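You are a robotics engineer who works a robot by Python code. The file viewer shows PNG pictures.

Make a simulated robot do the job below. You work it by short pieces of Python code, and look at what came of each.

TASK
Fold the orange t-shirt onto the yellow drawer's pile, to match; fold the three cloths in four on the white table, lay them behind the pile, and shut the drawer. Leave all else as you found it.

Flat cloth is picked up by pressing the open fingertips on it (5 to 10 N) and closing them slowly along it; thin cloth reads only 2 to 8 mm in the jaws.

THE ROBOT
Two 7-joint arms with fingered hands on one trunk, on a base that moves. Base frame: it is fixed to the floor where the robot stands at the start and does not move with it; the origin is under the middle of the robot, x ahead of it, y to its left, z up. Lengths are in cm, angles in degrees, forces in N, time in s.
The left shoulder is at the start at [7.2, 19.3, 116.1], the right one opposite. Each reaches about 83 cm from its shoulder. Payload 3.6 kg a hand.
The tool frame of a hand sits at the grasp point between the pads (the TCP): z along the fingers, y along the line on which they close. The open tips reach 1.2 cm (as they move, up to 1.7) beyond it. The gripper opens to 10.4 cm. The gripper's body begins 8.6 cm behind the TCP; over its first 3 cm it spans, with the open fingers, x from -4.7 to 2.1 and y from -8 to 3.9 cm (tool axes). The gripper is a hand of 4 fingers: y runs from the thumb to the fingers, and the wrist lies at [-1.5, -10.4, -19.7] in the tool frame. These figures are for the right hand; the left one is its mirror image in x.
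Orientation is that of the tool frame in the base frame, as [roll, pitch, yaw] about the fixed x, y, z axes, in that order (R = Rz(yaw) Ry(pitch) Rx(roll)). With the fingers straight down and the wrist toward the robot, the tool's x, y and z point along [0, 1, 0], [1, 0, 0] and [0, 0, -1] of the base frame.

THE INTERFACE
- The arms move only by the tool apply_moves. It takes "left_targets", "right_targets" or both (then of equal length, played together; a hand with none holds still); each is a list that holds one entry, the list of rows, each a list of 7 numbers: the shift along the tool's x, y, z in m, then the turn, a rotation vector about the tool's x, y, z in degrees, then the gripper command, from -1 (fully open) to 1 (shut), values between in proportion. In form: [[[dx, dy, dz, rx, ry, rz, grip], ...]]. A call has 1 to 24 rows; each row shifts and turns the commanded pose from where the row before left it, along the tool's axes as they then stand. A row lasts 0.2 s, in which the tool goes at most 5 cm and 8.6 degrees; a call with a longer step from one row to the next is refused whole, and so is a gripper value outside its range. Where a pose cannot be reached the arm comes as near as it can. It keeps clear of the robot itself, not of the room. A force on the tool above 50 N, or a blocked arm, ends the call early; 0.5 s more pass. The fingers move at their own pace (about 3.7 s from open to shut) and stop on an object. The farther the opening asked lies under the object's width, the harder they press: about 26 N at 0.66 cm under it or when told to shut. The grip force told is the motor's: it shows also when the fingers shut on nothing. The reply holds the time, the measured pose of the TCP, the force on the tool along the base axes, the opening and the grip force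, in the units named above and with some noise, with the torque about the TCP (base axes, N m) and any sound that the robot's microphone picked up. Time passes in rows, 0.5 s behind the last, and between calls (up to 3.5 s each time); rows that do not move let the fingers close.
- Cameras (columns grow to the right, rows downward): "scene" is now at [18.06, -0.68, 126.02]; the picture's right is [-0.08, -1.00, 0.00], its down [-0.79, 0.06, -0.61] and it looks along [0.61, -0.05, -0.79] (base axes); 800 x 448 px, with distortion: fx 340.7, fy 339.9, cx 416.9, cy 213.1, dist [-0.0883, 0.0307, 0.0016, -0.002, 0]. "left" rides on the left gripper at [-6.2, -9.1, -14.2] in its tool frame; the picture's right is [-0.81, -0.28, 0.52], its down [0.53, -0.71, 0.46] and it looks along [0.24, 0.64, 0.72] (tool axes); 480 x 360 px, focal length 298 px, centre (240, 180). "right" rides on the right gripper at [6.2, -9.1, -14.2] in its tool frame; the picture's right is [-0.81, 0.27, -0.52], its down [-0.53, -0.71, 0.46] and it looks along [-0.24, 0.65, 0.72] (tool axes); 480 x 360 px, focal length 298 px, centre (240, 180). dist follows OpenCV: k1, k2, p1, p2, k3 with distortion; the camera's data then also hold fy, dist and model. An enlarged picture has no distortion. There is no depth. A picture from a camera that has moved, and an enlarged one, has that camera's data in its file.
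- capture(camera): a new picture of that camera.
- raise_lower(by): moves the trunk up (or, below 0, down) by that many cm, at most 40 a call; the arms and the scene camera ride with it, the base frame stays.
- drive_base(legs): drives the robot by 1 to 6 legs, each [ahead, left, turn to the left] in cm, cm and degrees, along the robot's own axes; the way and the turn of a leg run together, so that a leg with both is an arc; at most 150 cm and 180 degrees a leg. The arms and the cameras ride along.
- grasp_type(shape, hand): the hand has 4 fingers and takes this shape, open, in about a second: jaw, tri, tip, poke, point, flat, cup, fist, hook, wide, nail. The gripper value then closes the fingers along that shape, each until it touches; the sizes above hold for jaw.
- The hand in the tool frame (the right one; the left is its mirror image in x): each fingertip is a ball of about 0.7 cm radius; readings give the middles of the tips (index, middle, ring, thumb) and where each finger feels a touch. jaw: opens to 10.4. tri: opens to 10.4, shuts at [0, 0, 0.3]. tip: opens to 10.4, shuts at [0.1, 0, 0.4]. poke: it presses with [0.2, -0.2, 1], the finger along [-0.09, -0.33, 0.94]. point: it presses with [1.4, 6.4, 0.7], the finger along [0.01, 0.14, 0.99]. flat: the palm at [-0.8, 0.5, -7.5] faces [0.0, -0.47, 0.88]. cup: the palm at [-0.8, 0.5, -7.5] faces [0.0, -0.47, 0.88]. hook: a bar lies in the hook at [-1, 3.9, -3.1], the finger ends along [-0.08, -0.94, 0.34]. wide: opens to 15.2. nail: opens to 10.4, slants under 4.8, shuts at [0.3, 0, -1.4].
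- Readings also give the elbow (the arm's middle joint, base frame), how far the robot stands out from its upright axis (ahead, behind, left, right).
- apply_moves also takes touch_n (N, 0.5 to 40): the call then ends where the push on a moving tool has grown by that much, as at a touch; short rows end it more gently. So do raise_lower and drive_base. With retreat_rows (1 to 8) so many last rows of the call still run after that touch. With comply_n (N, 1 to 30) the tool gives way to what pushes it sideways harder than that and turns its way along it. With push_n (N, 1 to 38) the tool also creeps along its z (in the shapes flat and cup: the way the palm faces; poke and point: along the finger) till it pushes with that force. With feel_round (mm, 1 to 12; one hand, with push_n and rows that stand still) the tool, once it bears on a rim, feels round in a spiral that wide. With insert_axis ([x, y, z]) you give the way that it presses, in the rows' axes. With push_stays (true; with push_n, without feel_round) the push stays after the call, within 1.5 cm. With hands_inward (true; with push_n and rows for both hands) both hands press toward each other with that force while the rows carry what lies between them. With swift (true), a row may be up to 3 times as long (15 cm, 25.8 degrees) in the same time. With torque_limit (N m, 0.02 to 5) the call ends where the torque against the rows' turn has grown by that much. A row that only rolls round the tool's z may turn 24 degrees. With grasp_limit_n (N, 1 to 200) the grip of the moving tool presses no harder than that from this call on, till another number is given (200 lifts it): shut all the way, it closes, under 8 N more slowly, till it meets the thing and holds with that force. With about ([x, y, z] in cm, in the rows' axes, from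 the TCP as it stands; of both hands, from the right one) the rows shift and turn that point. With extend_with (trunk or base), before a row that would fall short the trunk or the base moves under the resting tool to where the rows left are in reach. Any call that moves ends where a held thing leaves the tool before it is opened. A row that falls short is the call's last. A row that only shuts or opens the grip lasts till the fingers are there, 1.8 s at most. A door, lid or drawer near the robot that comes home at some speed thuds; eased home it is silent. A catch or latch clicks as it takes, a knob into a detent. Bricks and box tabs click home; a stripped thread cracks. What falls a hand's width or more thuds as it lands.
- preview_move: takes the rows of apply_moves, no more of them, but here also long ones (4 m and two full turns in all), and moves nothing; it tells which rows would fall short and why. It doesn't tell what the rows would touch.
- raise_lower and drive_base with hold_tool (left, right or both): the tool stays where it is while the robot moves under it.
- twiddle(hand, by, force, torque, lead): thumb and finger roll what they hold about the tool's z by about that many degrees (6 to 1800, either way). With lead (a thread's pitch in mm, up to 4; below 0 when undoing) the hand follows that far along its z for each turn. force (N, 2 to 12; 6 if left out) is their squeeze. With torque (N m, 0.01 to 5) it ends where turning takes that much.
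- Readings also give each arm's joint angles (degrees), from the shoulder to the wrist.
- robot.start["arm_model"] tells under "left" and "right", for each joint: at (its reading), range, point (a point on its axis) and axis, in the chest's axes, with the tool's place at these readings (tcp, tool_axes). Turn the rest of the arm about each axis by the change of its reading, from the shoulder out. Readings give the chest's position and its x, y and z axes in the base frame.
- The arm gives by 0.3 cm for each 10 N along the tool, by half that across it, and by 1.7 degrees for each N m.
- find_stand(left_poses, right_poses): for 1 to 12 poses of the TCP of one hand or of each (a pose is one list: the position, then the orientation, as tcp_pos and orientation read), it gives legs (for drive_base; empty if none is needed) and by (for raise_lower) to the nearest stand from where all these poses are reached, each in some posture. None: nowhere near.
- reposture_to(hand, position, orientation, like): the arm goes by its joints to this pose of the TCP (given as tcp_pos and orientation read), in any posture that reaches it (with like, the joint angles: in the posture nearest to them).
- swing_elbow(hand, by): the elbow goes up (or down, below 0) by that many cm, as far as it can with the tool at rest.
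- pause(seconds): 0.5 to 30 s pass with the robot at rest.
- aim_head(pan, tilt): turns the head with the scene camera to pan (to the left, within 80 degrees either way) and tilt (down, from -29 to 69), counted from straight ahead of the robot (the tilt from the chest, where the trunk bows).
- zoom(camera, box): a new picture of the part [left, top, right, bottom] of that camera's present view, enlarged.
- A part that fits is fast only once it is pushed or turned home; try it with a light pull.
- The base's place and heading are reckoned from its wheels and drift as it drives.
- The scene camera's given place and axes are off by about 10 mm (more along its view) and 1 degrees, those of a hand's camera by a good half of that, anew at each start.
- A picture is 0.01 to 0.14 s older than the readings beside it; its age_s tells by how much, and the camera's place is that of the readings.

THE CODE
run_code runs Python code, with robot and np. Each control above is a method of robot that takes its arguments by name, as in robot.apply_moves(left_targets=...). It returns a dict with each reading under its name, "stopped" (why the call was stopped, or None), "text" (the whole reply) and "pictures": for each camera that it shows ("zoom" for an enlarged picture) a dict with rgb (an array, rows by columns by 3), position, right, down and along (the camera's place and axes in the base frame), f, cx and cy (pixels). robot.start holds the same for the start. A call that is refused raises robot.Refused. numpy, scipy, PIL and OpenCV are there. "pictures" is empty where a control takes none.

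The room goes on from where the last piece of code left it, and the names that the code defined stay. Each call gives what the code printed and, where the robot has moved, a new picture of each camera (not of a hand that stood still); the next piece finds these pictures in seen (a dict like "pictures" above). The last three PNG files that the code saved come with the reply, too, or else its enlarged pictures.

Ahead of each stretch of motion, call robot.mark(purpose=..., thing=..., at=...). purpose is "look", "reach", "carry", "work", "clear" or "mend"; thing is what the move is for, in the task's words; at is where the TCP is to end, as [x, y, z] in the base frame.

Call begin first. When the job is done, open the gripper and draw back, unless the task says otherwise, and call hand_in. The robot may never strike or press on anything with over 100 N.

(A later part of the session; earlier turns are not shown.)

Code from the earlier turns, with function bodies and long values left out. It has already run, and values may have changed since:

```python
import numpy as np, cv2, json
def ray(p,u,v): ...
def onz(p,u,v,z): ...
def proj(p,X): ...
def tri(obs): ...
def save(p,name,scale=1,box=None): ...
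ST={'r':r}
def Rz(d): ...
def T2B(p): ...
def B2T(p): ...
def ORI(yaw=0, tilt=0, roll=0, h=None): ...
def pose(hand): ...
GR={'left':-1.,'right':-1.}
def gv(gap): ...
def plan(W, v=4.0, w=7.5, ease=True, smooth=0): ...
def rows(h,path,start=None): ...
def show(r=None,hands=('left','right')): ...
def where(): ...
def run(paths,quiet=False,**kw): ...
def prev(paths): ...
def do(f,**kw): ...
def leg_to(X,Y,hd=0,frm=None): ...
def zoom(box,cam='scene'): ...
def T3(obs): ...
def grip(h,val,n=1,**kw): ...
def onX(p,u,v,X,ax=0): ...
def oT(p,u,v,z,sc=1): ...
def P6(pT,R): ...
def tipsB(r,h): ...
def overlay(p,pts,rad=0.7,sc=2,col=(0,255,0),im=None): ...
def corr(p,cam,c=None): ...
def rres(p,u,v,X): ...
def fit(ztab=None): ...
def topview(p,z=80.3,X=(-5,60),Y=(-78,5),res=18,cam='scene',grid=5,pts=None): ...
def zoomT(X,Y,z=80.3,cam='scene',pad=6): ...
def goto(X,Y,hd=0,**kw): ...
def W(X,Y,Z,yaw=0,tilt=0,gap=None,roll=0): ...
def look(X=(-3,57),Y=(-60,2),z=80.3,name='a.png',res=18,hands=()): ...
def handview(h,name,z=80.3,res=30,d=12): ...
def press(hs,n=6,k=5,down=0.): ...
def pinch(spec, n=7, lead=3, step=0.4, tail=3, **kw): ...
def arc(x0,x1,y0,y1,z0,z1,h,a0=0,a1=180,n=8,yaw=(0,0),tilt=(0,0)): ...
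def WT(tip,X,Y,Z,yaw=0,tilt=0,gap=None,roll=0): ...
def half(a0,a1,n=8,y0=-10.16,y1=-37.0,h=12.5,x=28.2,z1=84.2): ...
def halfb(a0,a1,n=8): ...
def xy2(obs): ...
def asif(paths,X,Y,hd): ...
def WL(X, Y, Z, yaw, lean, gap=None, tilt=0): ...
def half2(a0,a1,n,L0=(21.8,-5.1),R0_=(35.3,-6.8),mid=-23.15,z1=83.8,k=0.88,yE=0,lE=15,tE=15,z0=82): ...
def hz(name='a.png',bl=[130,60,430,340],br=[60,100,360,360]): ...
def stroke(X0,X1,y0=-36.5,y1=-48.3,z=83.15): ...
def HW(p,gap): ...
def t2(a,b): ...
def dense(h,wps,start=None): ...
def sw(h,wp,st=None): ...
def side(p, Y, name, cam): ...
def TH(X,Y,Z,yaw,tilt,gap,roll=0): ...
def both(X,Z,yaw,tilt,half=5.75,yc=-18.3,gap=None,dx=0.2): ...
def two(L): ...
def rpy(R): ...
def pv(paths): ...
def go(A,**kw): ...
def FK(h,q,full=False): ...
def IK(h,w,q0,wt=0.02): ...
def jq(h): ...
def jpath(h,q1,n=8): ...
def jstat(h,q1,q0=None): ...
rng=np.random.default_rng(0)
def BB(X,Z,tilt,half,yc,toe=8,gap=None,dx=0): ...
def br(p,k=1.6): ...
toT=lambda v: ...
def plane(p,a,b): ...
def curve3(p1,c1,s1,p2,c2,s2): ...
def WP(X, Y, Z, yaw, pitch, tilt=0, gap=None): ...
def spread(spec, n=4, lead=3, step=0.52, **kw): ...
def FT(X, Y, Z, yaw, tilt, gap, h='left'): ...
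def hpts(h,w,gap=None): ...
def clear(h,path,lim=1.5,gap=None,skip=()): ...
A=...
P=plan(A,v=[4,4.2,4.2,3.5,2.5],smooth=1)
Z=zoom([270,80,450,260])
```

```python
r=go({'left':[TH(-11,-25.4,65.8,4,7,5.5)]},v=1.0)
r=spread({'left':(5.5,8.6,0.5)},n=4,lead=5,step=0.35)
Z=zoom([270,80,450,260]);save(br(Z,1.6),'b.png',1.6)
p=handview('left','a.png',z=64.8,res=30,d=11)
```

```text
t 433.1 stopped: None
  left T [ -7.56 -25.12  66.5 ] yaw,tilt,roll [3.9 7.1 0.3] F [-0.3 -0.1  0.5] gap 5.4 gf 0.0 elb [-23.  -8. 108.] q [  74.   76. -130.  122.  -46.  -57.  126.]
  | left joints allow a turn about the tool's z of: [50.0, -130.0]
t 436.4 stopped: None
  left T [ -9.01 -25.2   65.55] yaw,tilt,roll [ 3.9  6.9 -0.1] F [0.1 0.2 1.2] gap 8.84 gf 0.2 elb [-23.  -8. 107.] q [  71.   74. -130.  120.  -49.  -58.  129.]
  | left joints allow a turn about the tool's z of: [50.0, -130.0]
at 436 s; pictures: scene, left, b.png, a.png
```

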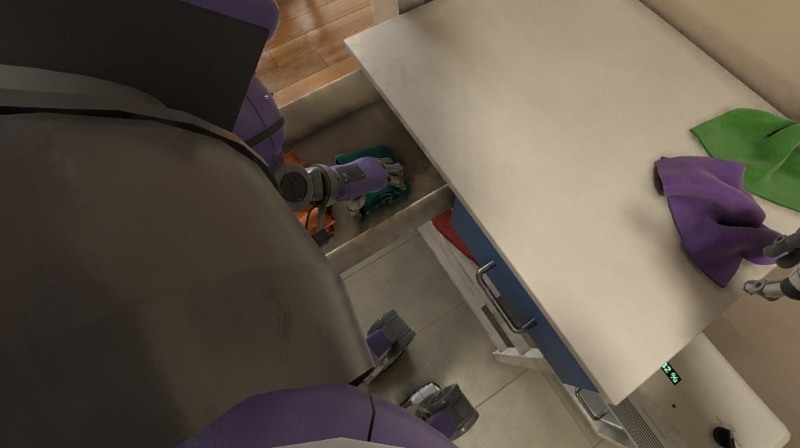

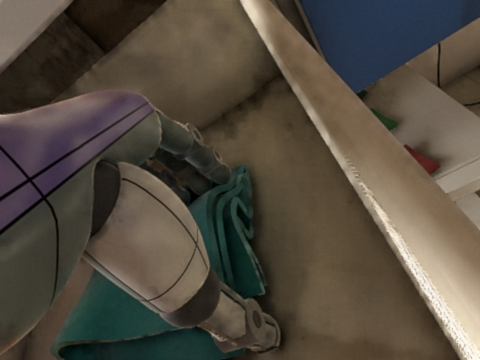

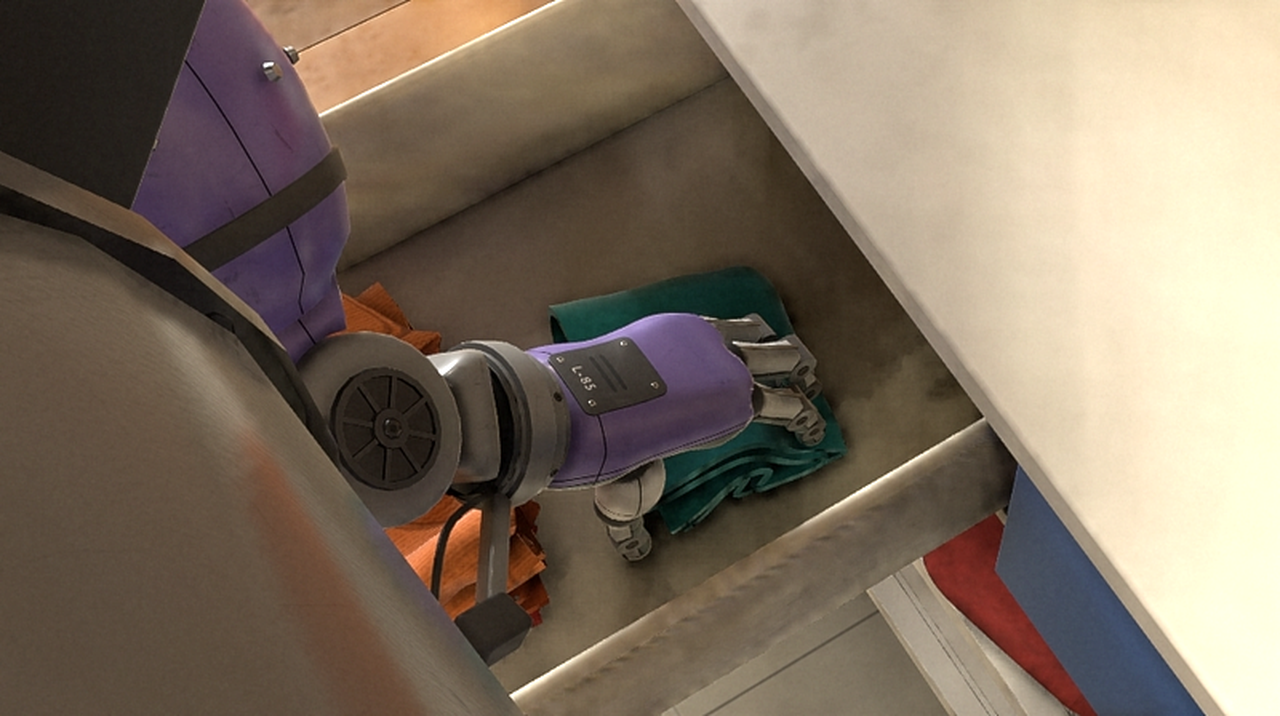

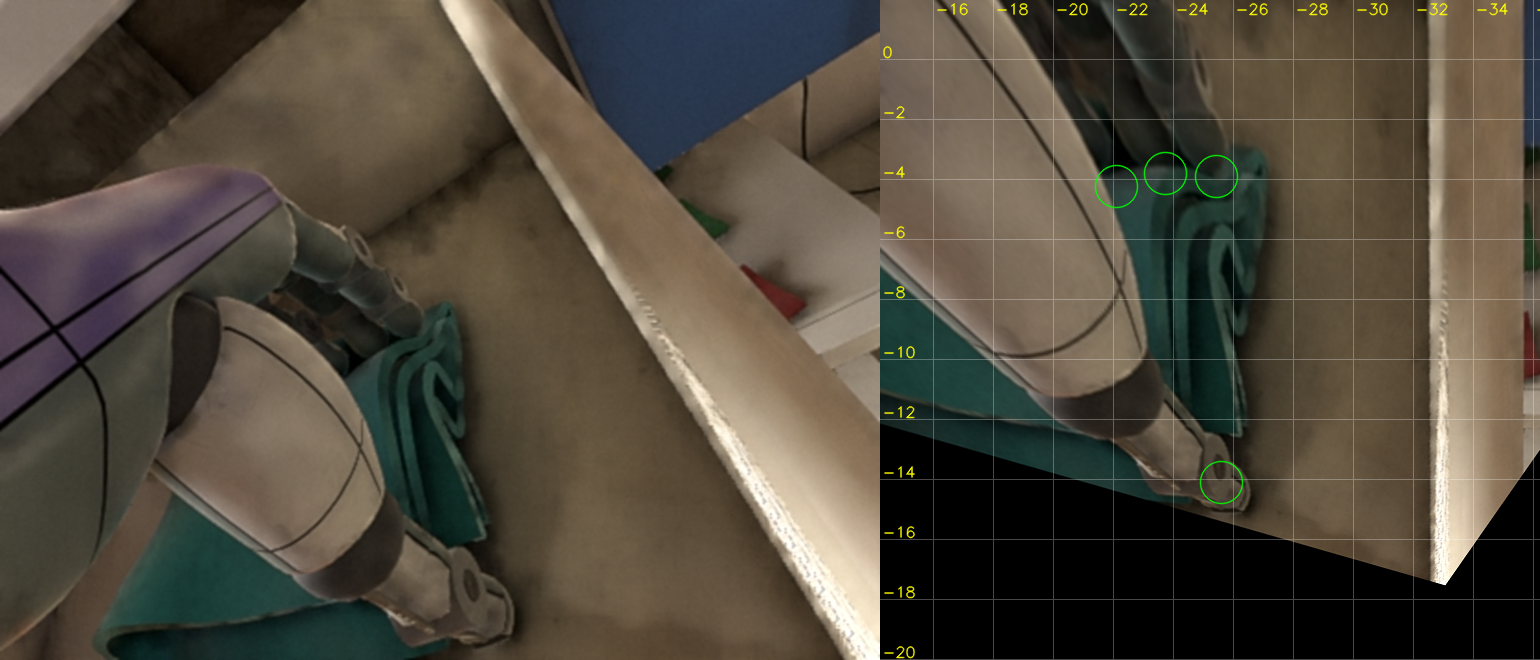

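```python
m=B2T(tipsB(ST['r'],'left')[1]);print(m)
r=go({'left':[FT(m[0],m[1],m[2]+0.1,4,-1,8.3),FT(m[0],m[1],m[2]+0.1,4,0,5.7),FT(m[0],m[1],m[2]+0.05,4,8.5,5.7)]},v=[0.4,0.25,0.3],w=3.5,ease=False)
r=press(['left'],n=6,k=6)
p=handview('left','a.png',z=64.6,res=30,d=11)
```

```text
[ -3.78 -23.73  65.78]
t 439.0 stopped: None
  left T [ -7.23 -25.15  65.75] yaw,tilt,roll [4.2 8.5 0.4] F [0.8 0.2 3.4] gap 4.06 gf 2.1 elb [-23.  -8. 107.] q [  67.   75. -123.  120.  -48.  -57.  127.]
  | left joints allow a turn about the tool's z of: [50.0, -130.0]
t 440.3 stopped: None
  left T [ -7.16 -25.13  65.68] yaw,tilt,roll [4.1 8.5 0.4] F [0.6 0.1 5.7] gap 3.68 gf 0.2 elb [-23.  -8. 107.] q [  67.   75. -123.  120.  -48.  -57.  127.]
  | left_mean force: [0.61, 0.6, 5.18]
  | right_mean force: [0.71, -0.28, 0.31]
  | left joints allow a turn about the tool's z of: [50.0, -130.0]
at 440 s; pictures: scene, left, a.png
```

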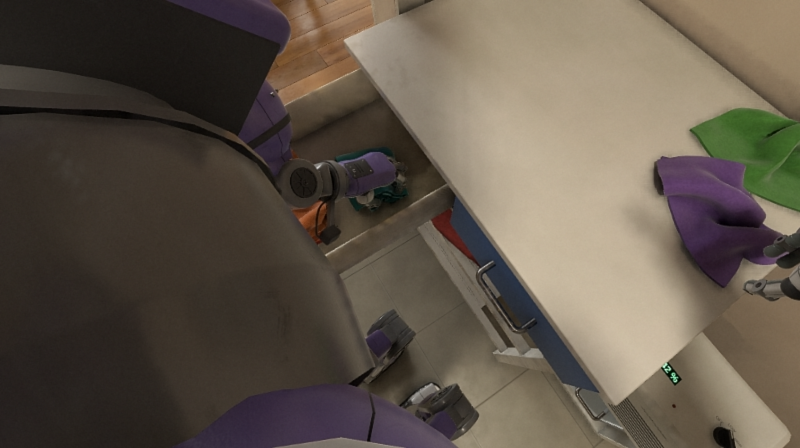

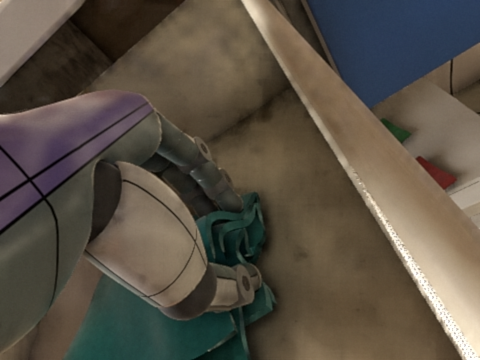

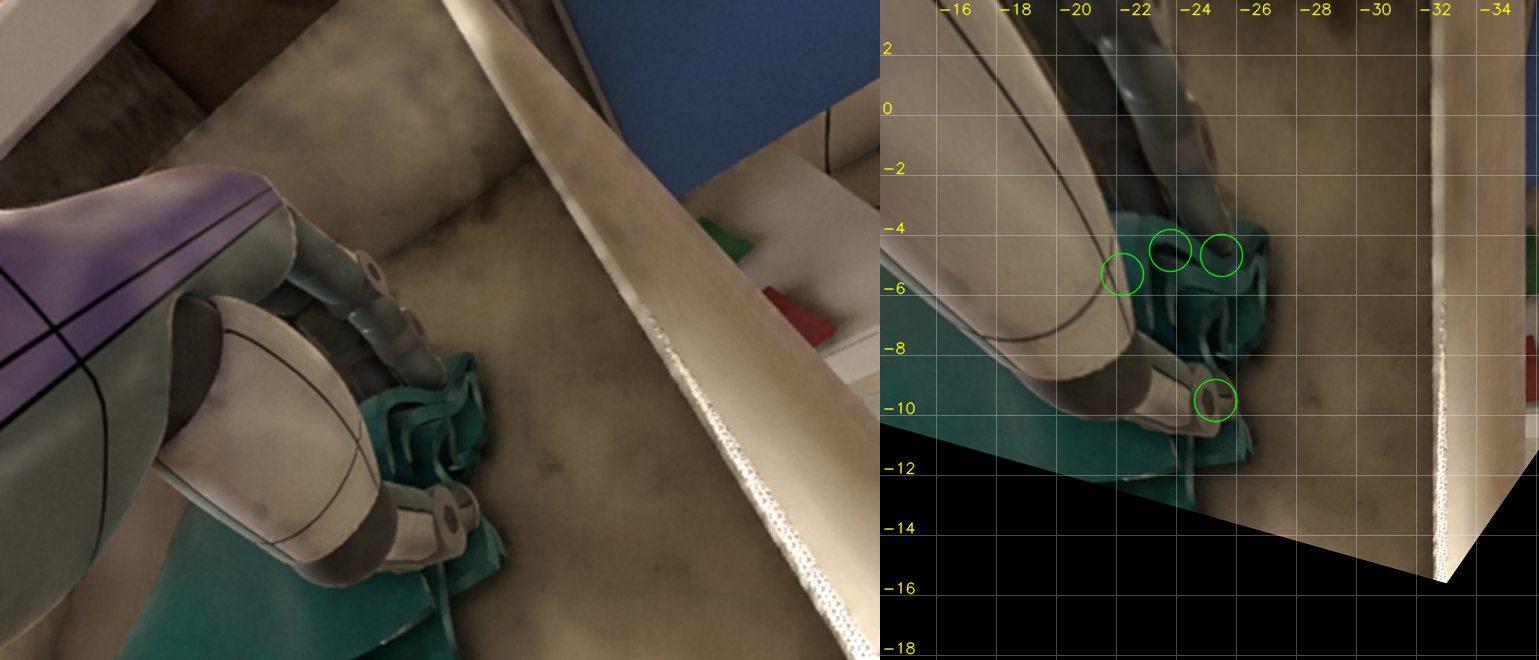

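```python
gs=[5.9,5.9,5.9,5.9,6.3,6.7,7.1,7.5,7.9,8.3,8.7,9.0]
rw=[[0,-0.0014 if i<4 else -0.0019,0,0,0,0,gv(g)] for i,g in enumerate(gs)]
r=robot.apply_moves(left_targets=[rw],push_n=5,grasp_limit_n=200);ST['r']=r;GR['left']=gv(9.0);show(r,['left'])
Z=zoom([270,80,450,260]);save(br(Z,1.6),'b.png',1.6)
p=handview('left','a.png',z=64.6,res=30,d=11)
```

```text
t 443.2 stopped: None
  left T [ -9.28 -25.33  65.87] yaw,tilt,roll [ 4.2  8.1 -0. ] F [2.  0.4 9.3] gap 9.2 gf 0.0 elb [-24.  -8. 107.] q [  65.   76. -124.  121.  -51.  -58.  128.]
  | left joints allow a turn about the tool's z of: [60.0, -140.0]
at 443 s; pictures: scene, left, b.png, a.png
```

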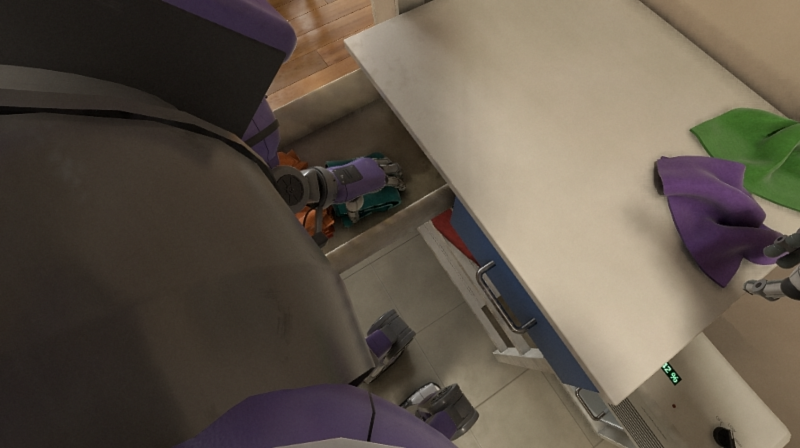

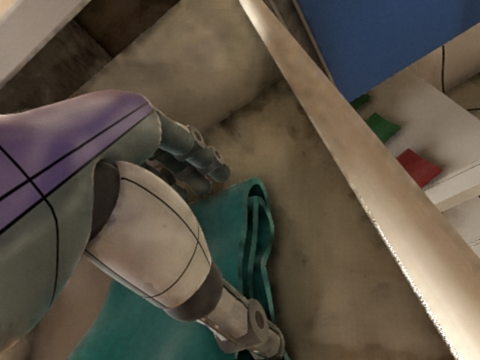

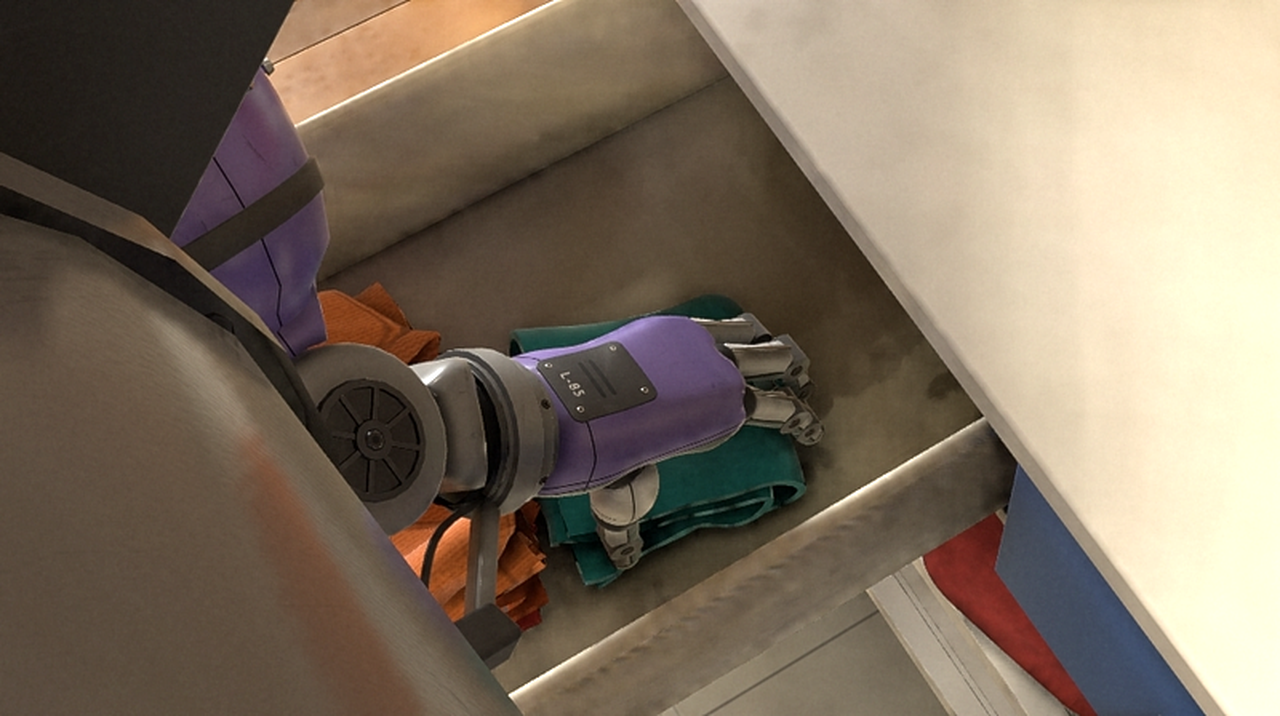

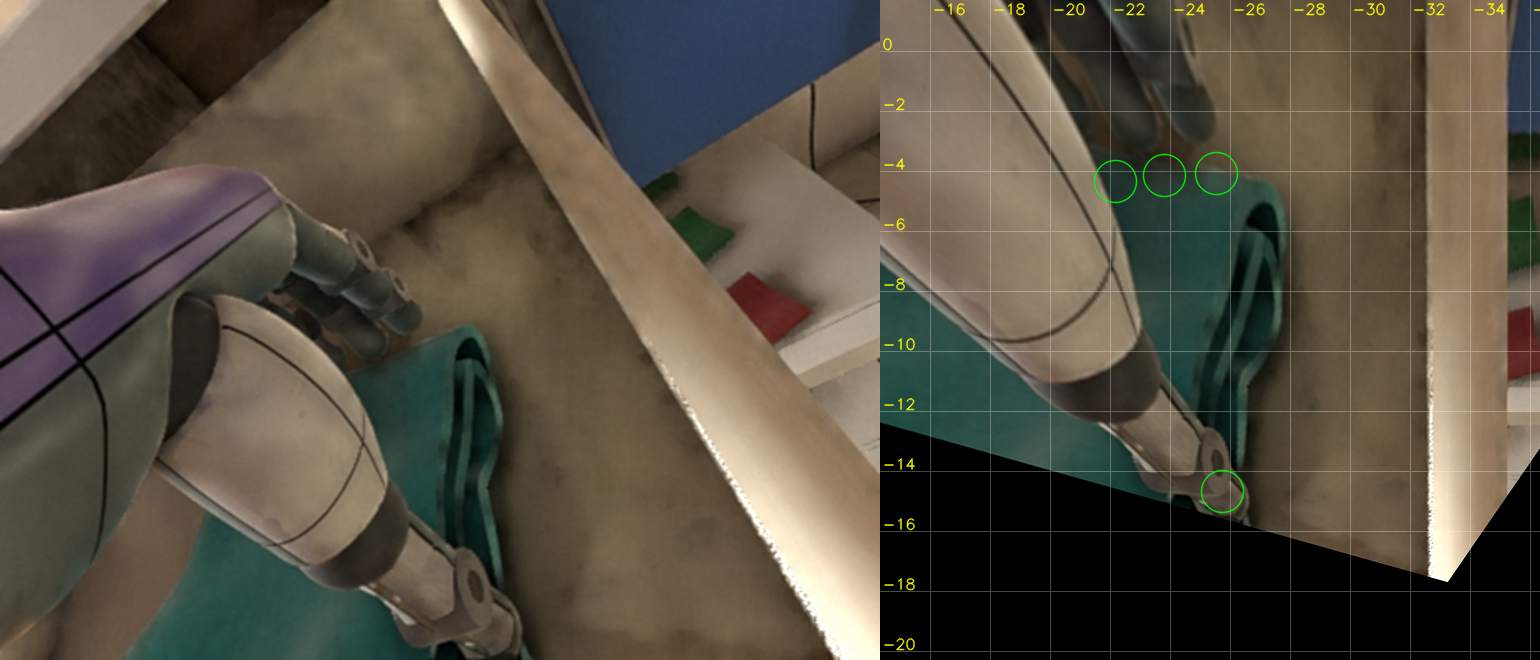

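```python
r=go({'left':[W(-9.5,-25,68.3,3,4,8.6),W(-10.6,-20.8,68.3,-2,0,5),W(-10.6,-20.3,66.4,-2,0,5)]},v=[1,0.55,0.7],ease=False)
r=press(['left'],n=4,k=4)
c=B2T(pose('left')[0])
P=plan({'left':[W(-6.6,-19,c[2],-2,0)]},v=0.7);print(clear('left',P['left'],2.5))
r=run(P,push_n=4)
robot.mark(purpose='reach',thing='purple cloth',at=T2B([28,-51,82.5]).tolist())
A={'left':[W(-7.5,-19.5,72,-3,0),W(-8,-21,84,-10,2),W(2,-26,89,-18,6,4.5),W(20,-44,89,-30,22,4.5)]}
P=plan(A,v=[2,3.5,4,4],smooth=1);print(clear('left',P['left'],2.0))
r=go(A,v=[2,3.5,4,4],smooth=1)
Z=zoom([270,80,450,260]);save(br(Z,1.6),'b.png',1.6)
save(topview(Z,65.3,(-22,8),(-34,-2),26,grid=2),'a.png')
```

```text
t 446.5 stopped: None
  left T [-10.67 -20.33  66.34] yaw,tilt,roll [-2.1  0.5  0.1] F [ 1.  -1.7  6.7] gap 4.96 gf 0.1 elb [-27.  -7. 112.] q [  68.   86. -120.  118.  -50.  -36.  125.]
  | left joints allow a turn about the tool's z of: [20.0, -140.0]
t 447.8 stopped: None
  left T [-10.66 -20.27  66.48] yaw,tilt,roll [-2.   0.4  0.1] F [ 0.5 -1.2  4.2] gap 5.08 gf 0.2 elb [-27.  -7. 112.] q [  69.   86. -120.  118.  -50.  -36.  125.]
  | left_mean force: [1.63, -0.43, 5.59]
  | right_mean force: [0.67, -0.33, 0.19]
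  | left joints allow a turn about the tool's z of: [20.0, -140.0]
{('th', 'floor'): (1.7, 0), ('thJ', 'pile'): (1.3, 0), ('thB', 'pile'): (0.7, 0), ('thB2', 'pile'): (1.5, 0), ('f', 'floor'): (1.6, 7)}
t 449.7 stopped: None
  left T [ -6.81 -19.02  66.45] yaw,tilt,roll [-1.9 -0.2  0. ] F [-2.3 -0.4  4.8] gap 3.72 gf 0.4 elb [-26.  -7. 112.] q [  72.   85. -116.  115.  -41.  -30.  119.]
  | left joints allow a turn about the tool's z of: [20.0, -150.0]
{('fJ', 'top'): (1.7, 3)}
NOT RUN 18 left hand would fall short: row 9 (row 9: joint 4 at its end (1 is at the shoulder); short by 1.3 cm and 1.0 degrees; another posture of the arm reaches the last pose; with extend_with the robot looks for a place from which the rows are in reach) {'left': [32.3, 24.4, 24.2, 33.3]}
at 450 s; pictures: scene, left, b.png, a.png
```

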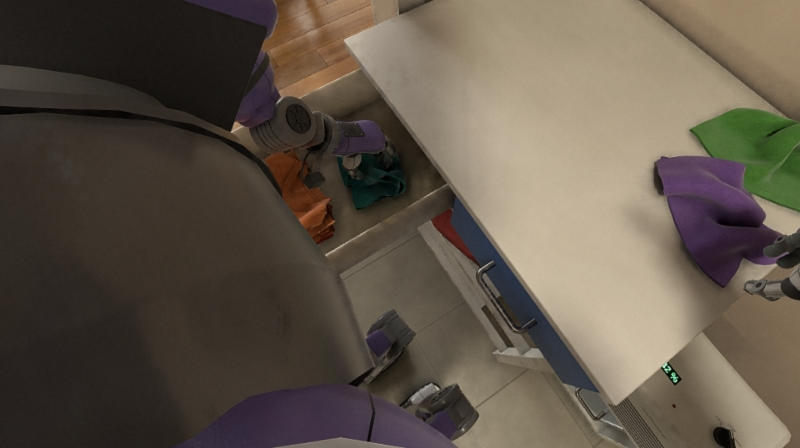

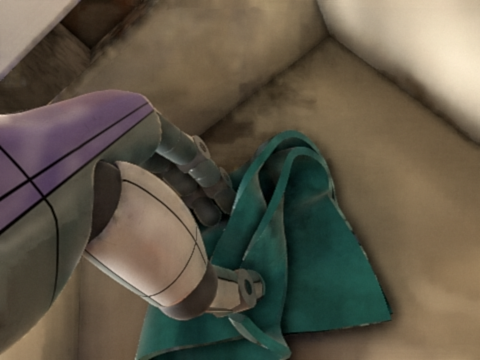

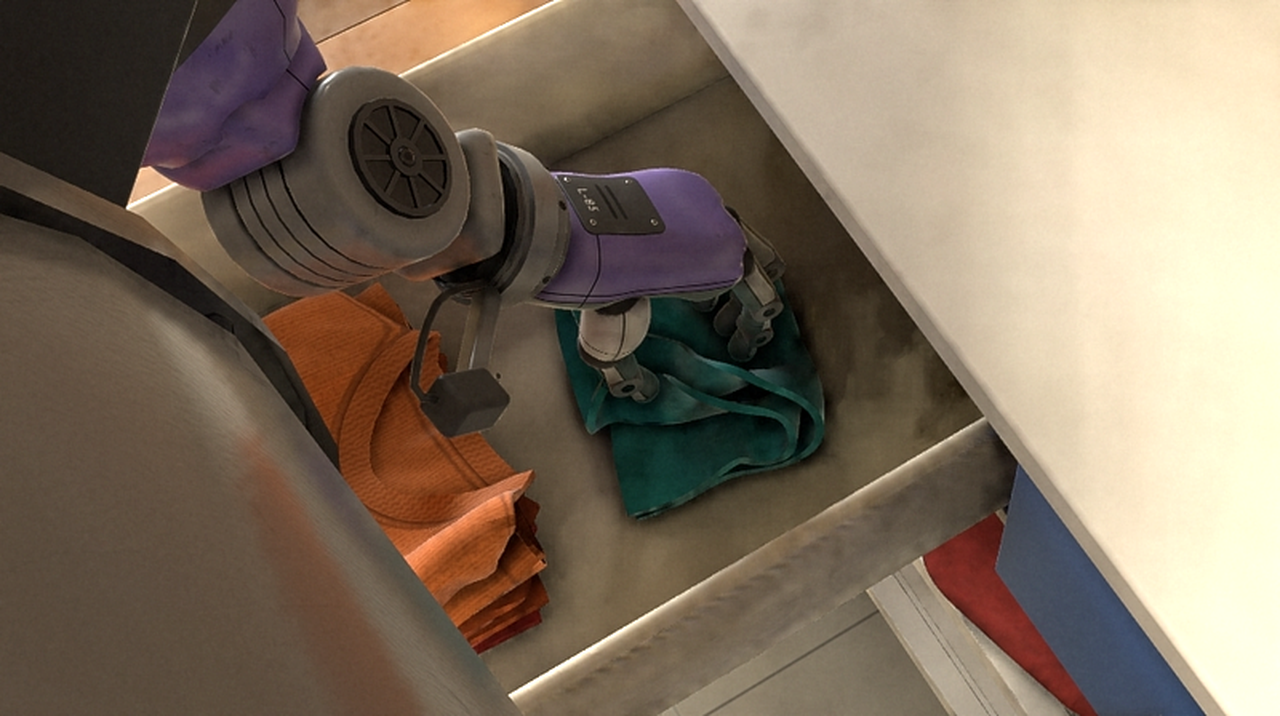

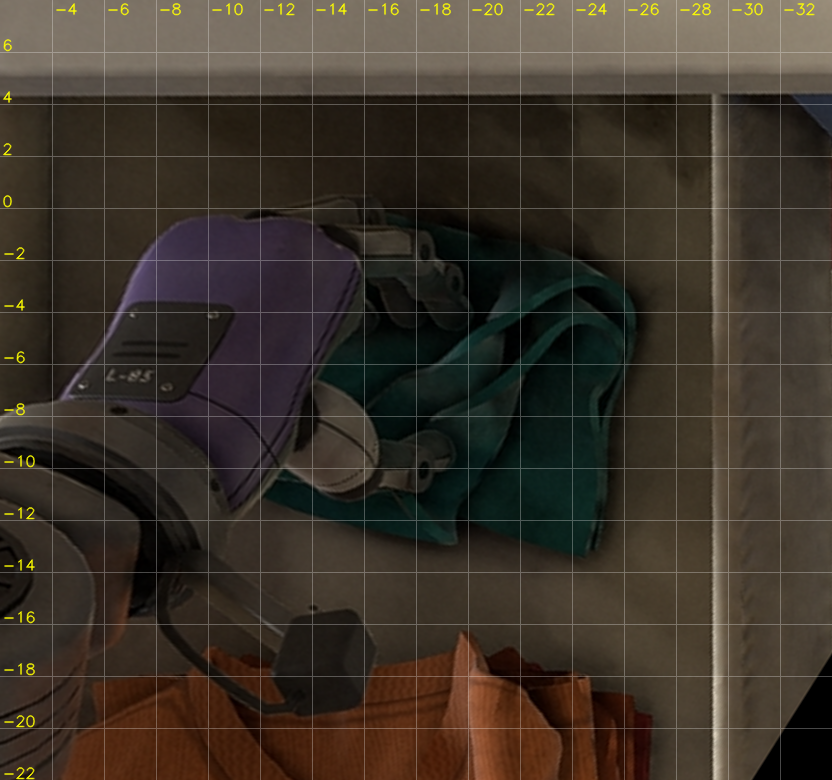

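```python
robot.mark(purpose='mend',thing='teal cloth',at=T2B([-7.5,-25,68.5]).tolist())
r=go({'left':[W(-7.3,-18.6,71.5,-2,0,5)]},v=1.2)
Z=zoom([270,80,450,260]);save(br(Z,1.7),'b.png',1.6)
ZL=zoom([120,150,420,360],'left');save(br(ZL,1.5),'a.png',2)
```

```text
t 451.4 stopped: None
  left T [ -7.1  -18.61  71.42] yaw,tilt,roll [-2.  -0.2 -0.1] F [-0.4  0.2 -0.2] gap 4.82 gf 0.0 elb [-30.  -7. 116.] q [  74.   95. -112.  124.  -31.  -26.  107.]
  | left joints allow a turn about the tool's z of: [20.0, -120.0]
at 451 s; pictures: scene, left, b.png, a.png
```

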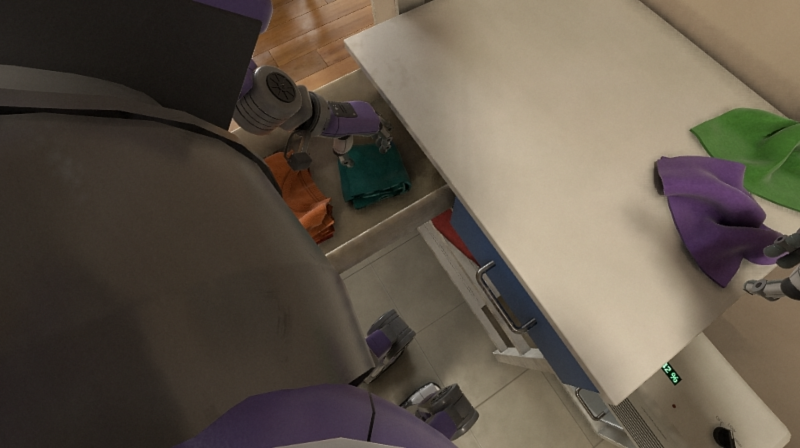

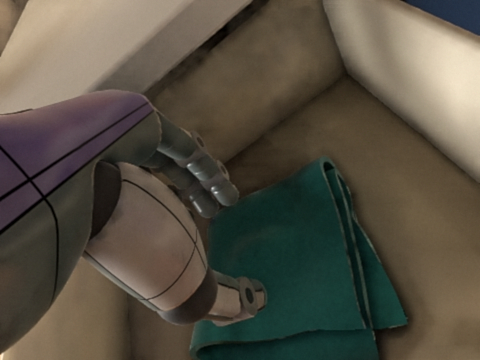

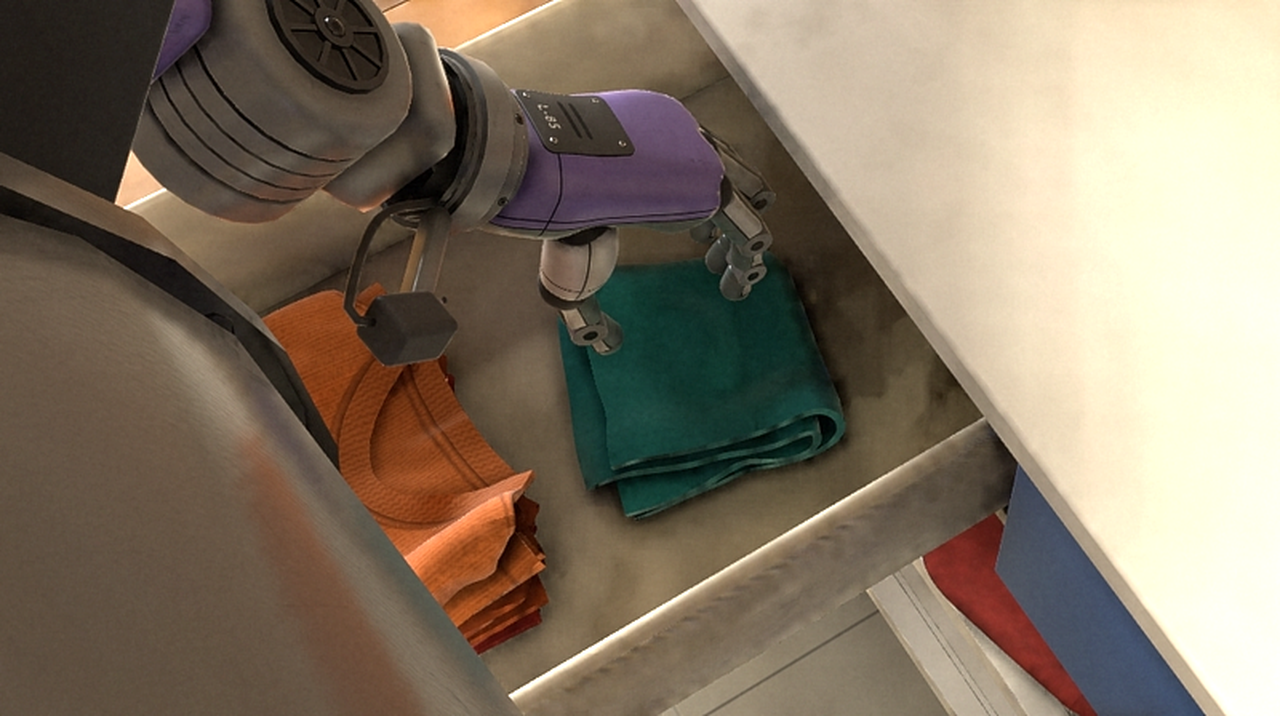

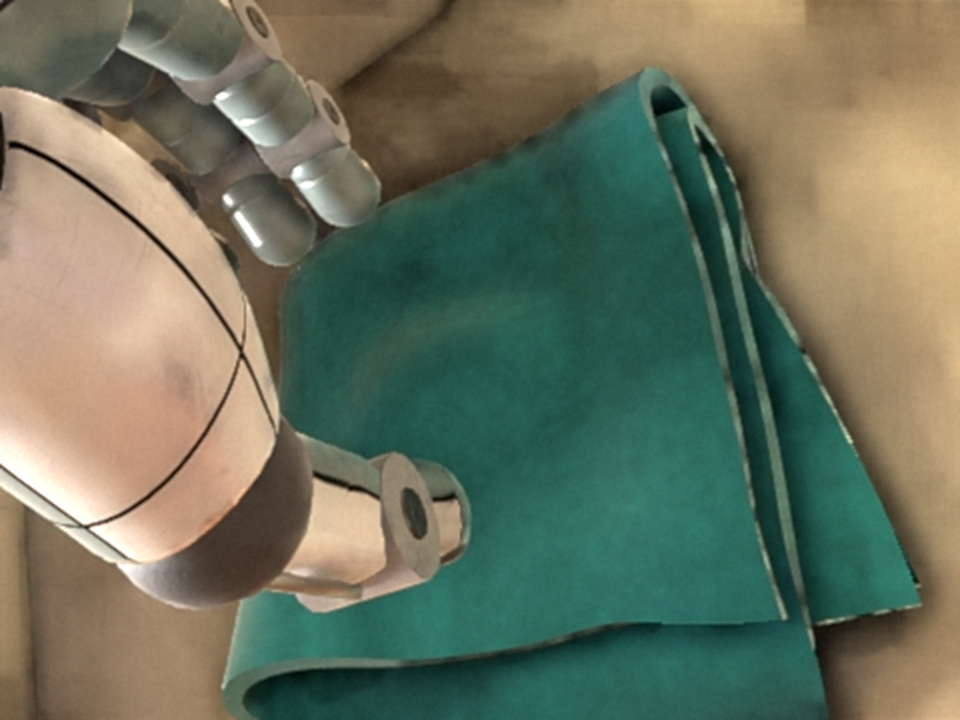

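```python
save(topview(Z,65.3,(-22,8),(-34,-2),26,grid=2),'b.png')
robot.mark(purpose='reach',thing='purple cloth',at=T2B([28,-51,82.5]).tolist())
for A in [{'left':[W(-7.5,-17,83.5,-14,0),W(3,-20,88,-22,3,4.5),W(21,-43,88.5,-30,20,4.5)]},{'left':[W(-7.5,-17,83.5,-30,0),W(3,-22,88,-40,0,4.5),W(21,-43,88.5,-35,15,4.5)]}]:
    P=plan(A,v=[3,4,4],smooth=1);print(clear('left',P['left'],2.0))
    r=go(A,v=[3,4,4],smooth=1)
    if r: break
if r:
    r=do(robot.aim_head,pan=-5,tilt=52)
    Z=zoom([340,110,560,250]);save(br(Z,1.3),'a.png',1.6)
```

```text
{('fJ', 'top'): (1.3, 1)}
t 455.2 stopped: None
  left T [ 20.74 -43.18  88.59] yaw,tilt,roll [-30.2  20.1   0.1] F [-0.4  0.3  0.2] gap 4.48 gf 0.0 elb [ -5. -13. 120.] q [-47. 133.  45. 122.  -2. -30. 102.]
  | left joints allow a turn about the tool's z of: [120.0, -70.0]
at 457 s; pictures: scene, left, b.png, a.png
```

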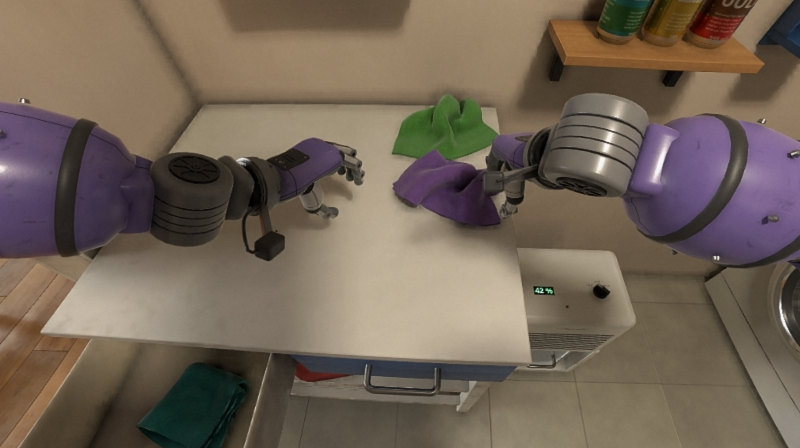

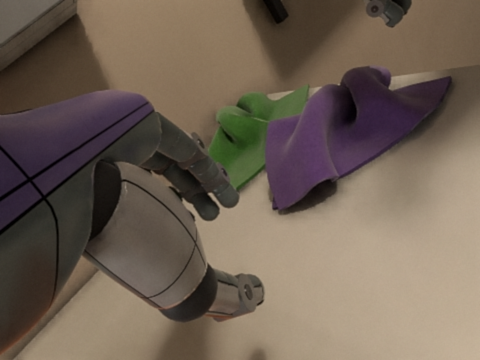

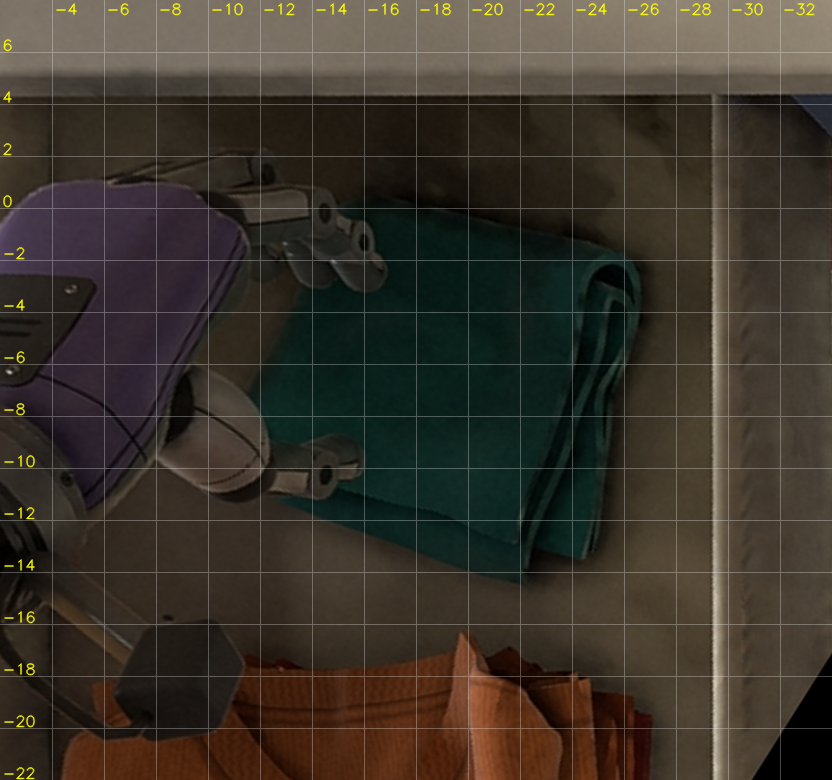

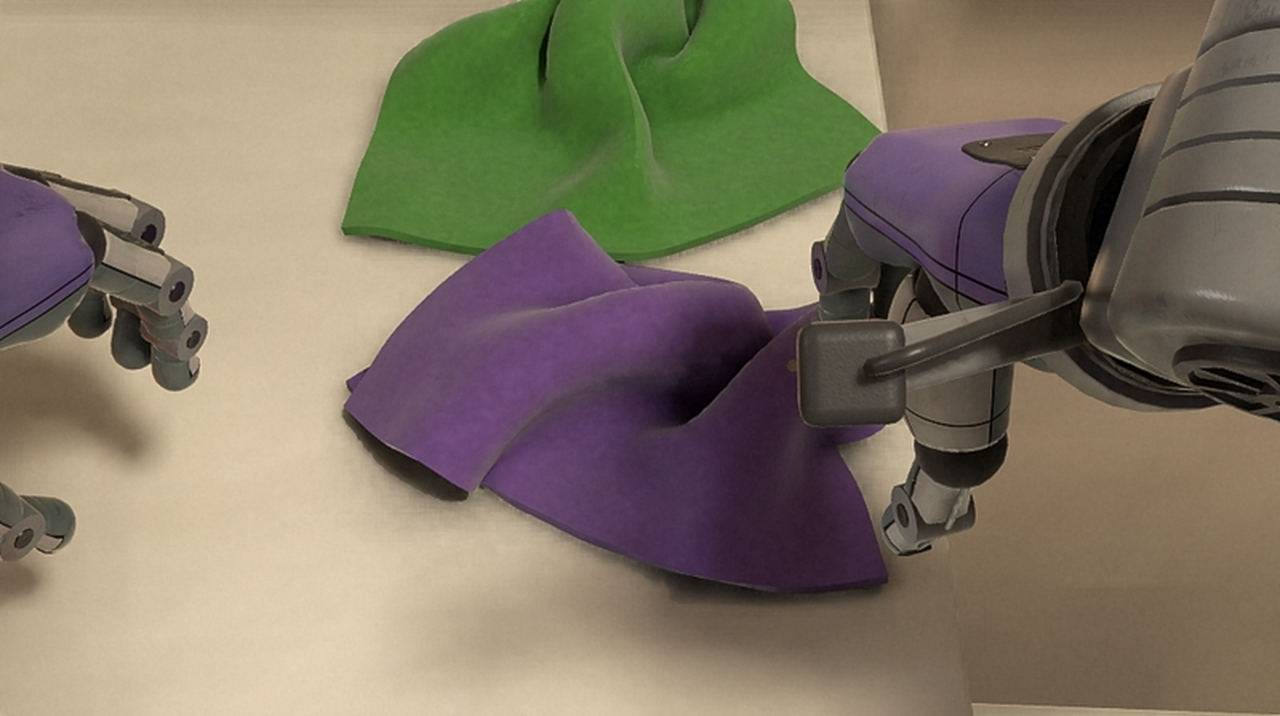

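```python
ZL=zoom([250,100,370,230],'left');save(br(ZL,1.5),'a.png',2)
ZR=zoom([70,70,170,170],'right');save(br(ZR,1.6),'b.png',2)
q=corr(Z,'scene');pl=corr(seen['left'],'left');pr=corr(robot.capture(camera='right')['pictures']['right'],'right');s=1.6
print('P1',T3([(q,887/s,578/s),(pl,451,76),(pr,210,276)]))
print('flap right',T3([(q,470/s,493/s),(pl,338,178),(pr,96,145)]))
print('P2',T3([(q,343/s,410/s),(pl,280,211)]))
print('peek',T3([(q,346/s,383/s),(pl,273,208)]))
print('peak',T3([(q,565/s,210/s),(pl,269,123),(pr,203,89)]))
```

```text
P1 (array([ 22.16, -68.07,  80.93]), [0.05, 0.14, 0.15])
flap right (array([ 24.89, -53.98,  81.22]), [0.06, 0.05, 0.03])
P2 (array([ 29.19, -49.12,  80.45]), [0.04, 0.04])
peek (array([ 30.5 , -49.12,  80.41]), [0.08, 0.08])
peak (array([ 35.16, -56.82,  85.12]), [0.14, 0.05, 0.1])
at 457 s; pictures: a.png, b.png
```

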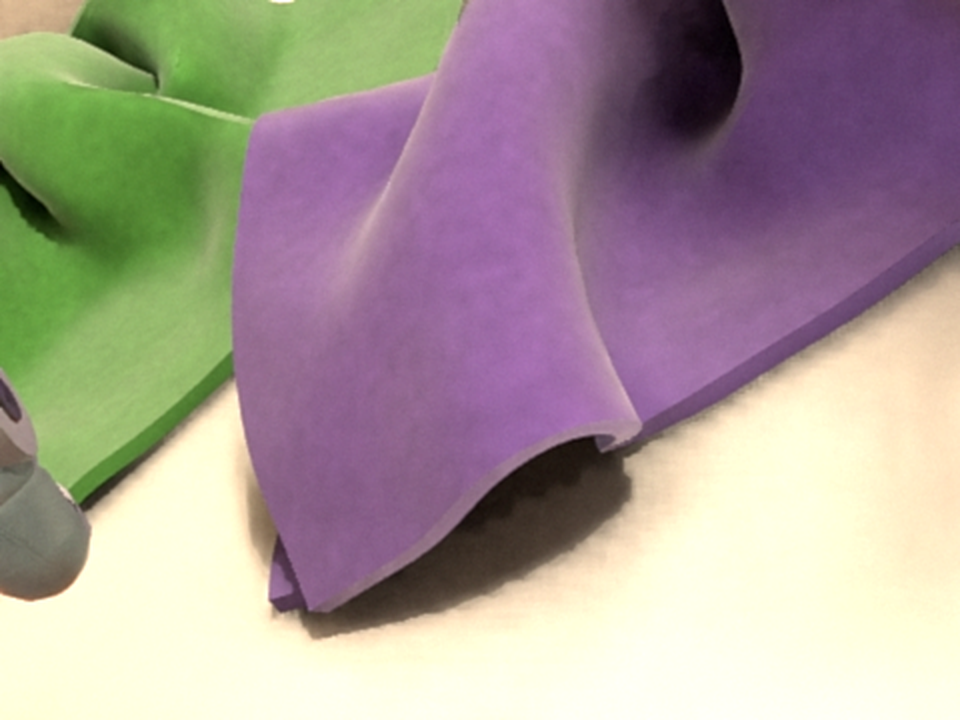

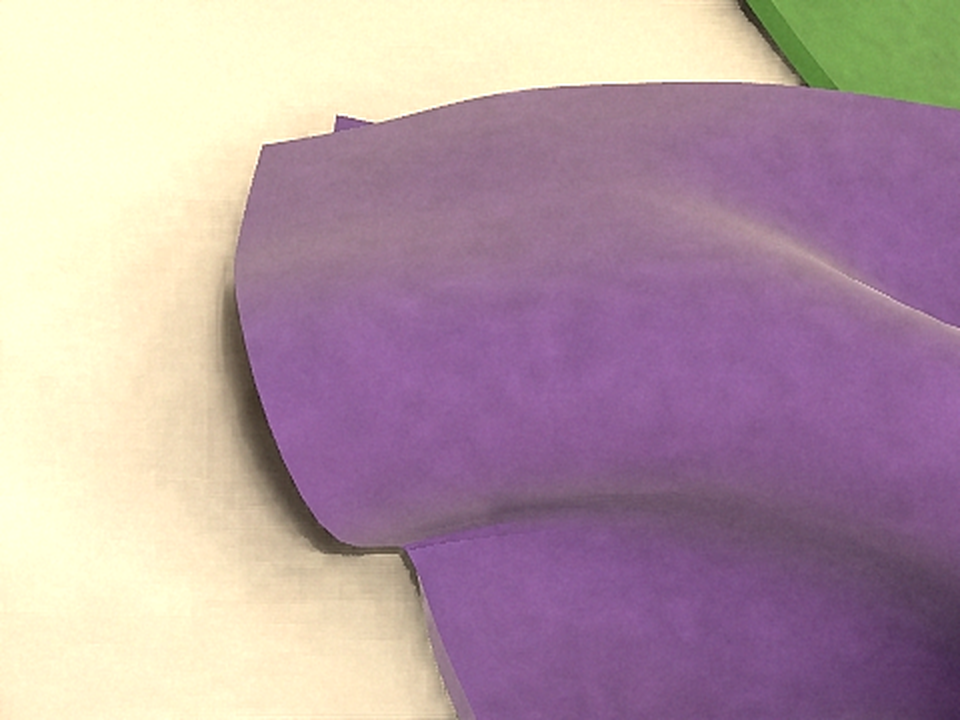

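```python
def cands(h,targets,n=40,top=10,q2max=88):
    res=[]
    for w in targets:
        seenq=[]
        for k in range(n):
            q0=np.array([rng.uniform(-20,160),rng.uniform(-20,85),rng.uniform(-140,20),100,rng.uniform(-100,140),rng.uniform(-100,20),rng.uniform(-80,120)])
            q1,e=IK(h,w,q0,0.003)
            if e<0.2 and q1[1]<q2max and not any(np.abs(q1-a).max()<12 for a in seenq):
                seenq.append(q1);res.append((np.round(B2T(w[0]),1),np.round(q1),np.round(jstat(h,q1),1),np.round(B2T(FK(h,q1,True)[2][3]))))
    for a in sorted(res,key=lambda a:a[2][4])[:top]: print(*a)
    return res
res=cands('left',[TH(22,-46.4,88,-41,42,4),TH(20,-44,90,-41,30,4)],top=14)
wl=[TH(25.9,-49.8,81.2,-41,42,4),TH(28.6,-52.2,80.9,-41,42,4),W(20,-45,100,-20,20),W(14,-25,106,-10,10),W(33,-25,84,-10,10),W(13,-25,83,-10,25)]
print(pv(plan({'left':wl},v=5,w=8)))
```

```text
[ 23.4 -47.6  90. ] [ 112.   50. -119.  113.  121.   25.  -43.] [ 86.4  90.   23.4 -47.6   9.7] [ -6. -13. 112.]
[ 23.4 -47.6  90. ] [ 52.  42. -41. 113.  56. -21.  -8.] [ 83.8  91.1  23.4 -47.6  14.7] [-15. -17.  95.]
[ 23.4 -47.6  90. ] [ 63.  48. -56. 113.  39. -13.  16.] [ 84.9  91.4  23.4 -47.6  14.8] [-14. -14.  99.]
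[ 23.4 -47.6  90. ] [ 71.  51. -67. 113.  12. -10.  48.] [ 85.9  92.1  23.4 -47.6  15.6] [-12. -13. 101.]
[ 23.4 -47.6  90. ] [ 76.  53. -74. 113.  -7. -10.  68.] [ 86.5  92.7  23.4 -47.6  16.2] [-12. -13. 103.]
[ 23.4 -47.6  90. ] [ 39.  22. -17. 113.  62. -42. -33.] [ 81.   92.   23.4 -47.6  16.6] [-18. -26.  88.]
[ 23.4 -47.6  90. ] [ 81.  53. -79. 113. -20. -11.  83.] [ 86.9  93.   23.4 -47.6  16.6] [-11. -12. 104.]
[ 23.4 -47.6  90. ] [ 84.  54. -84. 113. -30. -12.  95.] [ 87.3  93.4  23.5 -47.6  17. ] [-10. -12. 105.]
[ 23.4 -47.6  90. ] [ 111.   50. -118.  113.  -59.  -25.  137.] [ 87.6  94.1  23.7 -47.6  18.3] [ -6. -12. 112.]
[ 23.4 -47.6  90. ] [ 122.   45. -133.  113.  -62.  -33.  146.] [ 86.8  93.8  23.8 -47.6  18.4] [ -4. -14. 116.]
[ 23.4 -47.6  90. ] [ 36.   4.  -3. 113.  58. -59. -45.] [ 78.7  93.5  23.4 -47.6  19.2] [-18. -35.  86.]
[ 21.7 -45.5  91.6] [  42.   16.   -9.  119. -128.   67.  155.] [ 88.6  97.2  21.8 -45.5  19.8] [-16. -28.  88.]
[ 21.7 -45.5  91.6] [ 141.   42. -146.  119.  133.   26.  -35.] [ 87.5  92.2  21.7 -49.4  20. ] [ -4. -15. 123.]
[ 23.4 -47.6  90. ] [ 38. -16.  13. 113.  50. -77. -58.] [ 76.6  96.3  23.9 -47.6  23. ] [-16. -44.  87.]
left hand would fall short: row 4 (row 4: joint 1, 2 at its end (1 is at the shoulder); short by 1.6 cm and 2.0 degrees; another posture of the arm reaches the last pose; with extend_with the robot looks for a place from which the rows are in reach)
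at 457 s; pictures: scene
```

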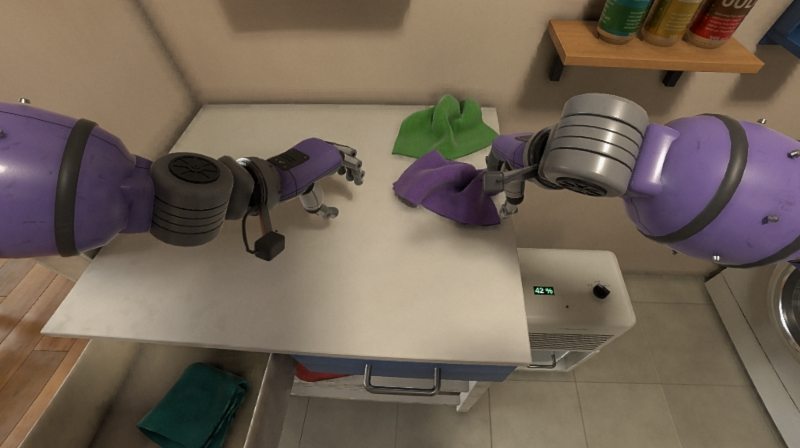

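```python
w=TH(22,-46.4,88.5,-41,40,4)
q1,e=IK('left',w,np.array([65,49,-58,113,36,-14,20.]));print(np.round(q1),np.round(jstat('left',q1),1))
r=do(robot.reposture_to,hand='left',position=w[0].tolist(),orientation=rpy(w[1]),like=q1.tolist());show(r,['left'])
A={'left':[TH(24.6,-48.6,83.2,-41,42,4),TH(25.9,-49.8,81.1,-41,42,4)],'right':[W(24.6,-65.7,86,9,1,3.6),W(25.2,-65.6,83.6,8,0,3.6)]}
r=go(A,v=[2,1.1])
ZL=zoom([150,130,390,330],'left');save(br(ZL,1.4),'a.png',2)
p=handview('right','b.png',z=80.6,res=30,d=9)
```

```text
[ 66.  49. -59. 113.  37. -16.  20.] [ 85.5  91.8  23.5 -47.7  16.4]
t 460.9 stopped: None
  left T [ 23.48 -47.67  90.47] yaw,tilt,roll [-40.9  40.2  -0. ] F [-0.6  0.6  0.4] gap 4.48 gf 0.1 elb [-13. -14. 100.] q [ 66.  49. -58. 113.  37. -16.  20.]
t 463.0 stopped: None
  left T [ 27.26 -51.07  83.09] yaw,tilt,roll [-41.   41.6   0. ] F [-0.5  0.2  0.1] gap 4.02 gf 0.0 elb [-10. -19.  96.] q [ 66.  37. -64.  95.  34.  -5.  16.]
  right T [ 25.19 -65.64  83.58] yaw,tilt,roll [8.1 0.2 0.1] F [ 0.3 -0.7  0.3] gap 3.68 gf 0.1 elb [  2. -94. 102.] q [ 76.  47. -63. 115.  30. -77.  62.]
  | left joints allow a turn about the tool's z of: [280.0, -70.0]
  | right joints allow a turn about the tool's z of: [120.0, -210.0]
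at 463 s; pictures: scene, right, left, a.png, b.png
```

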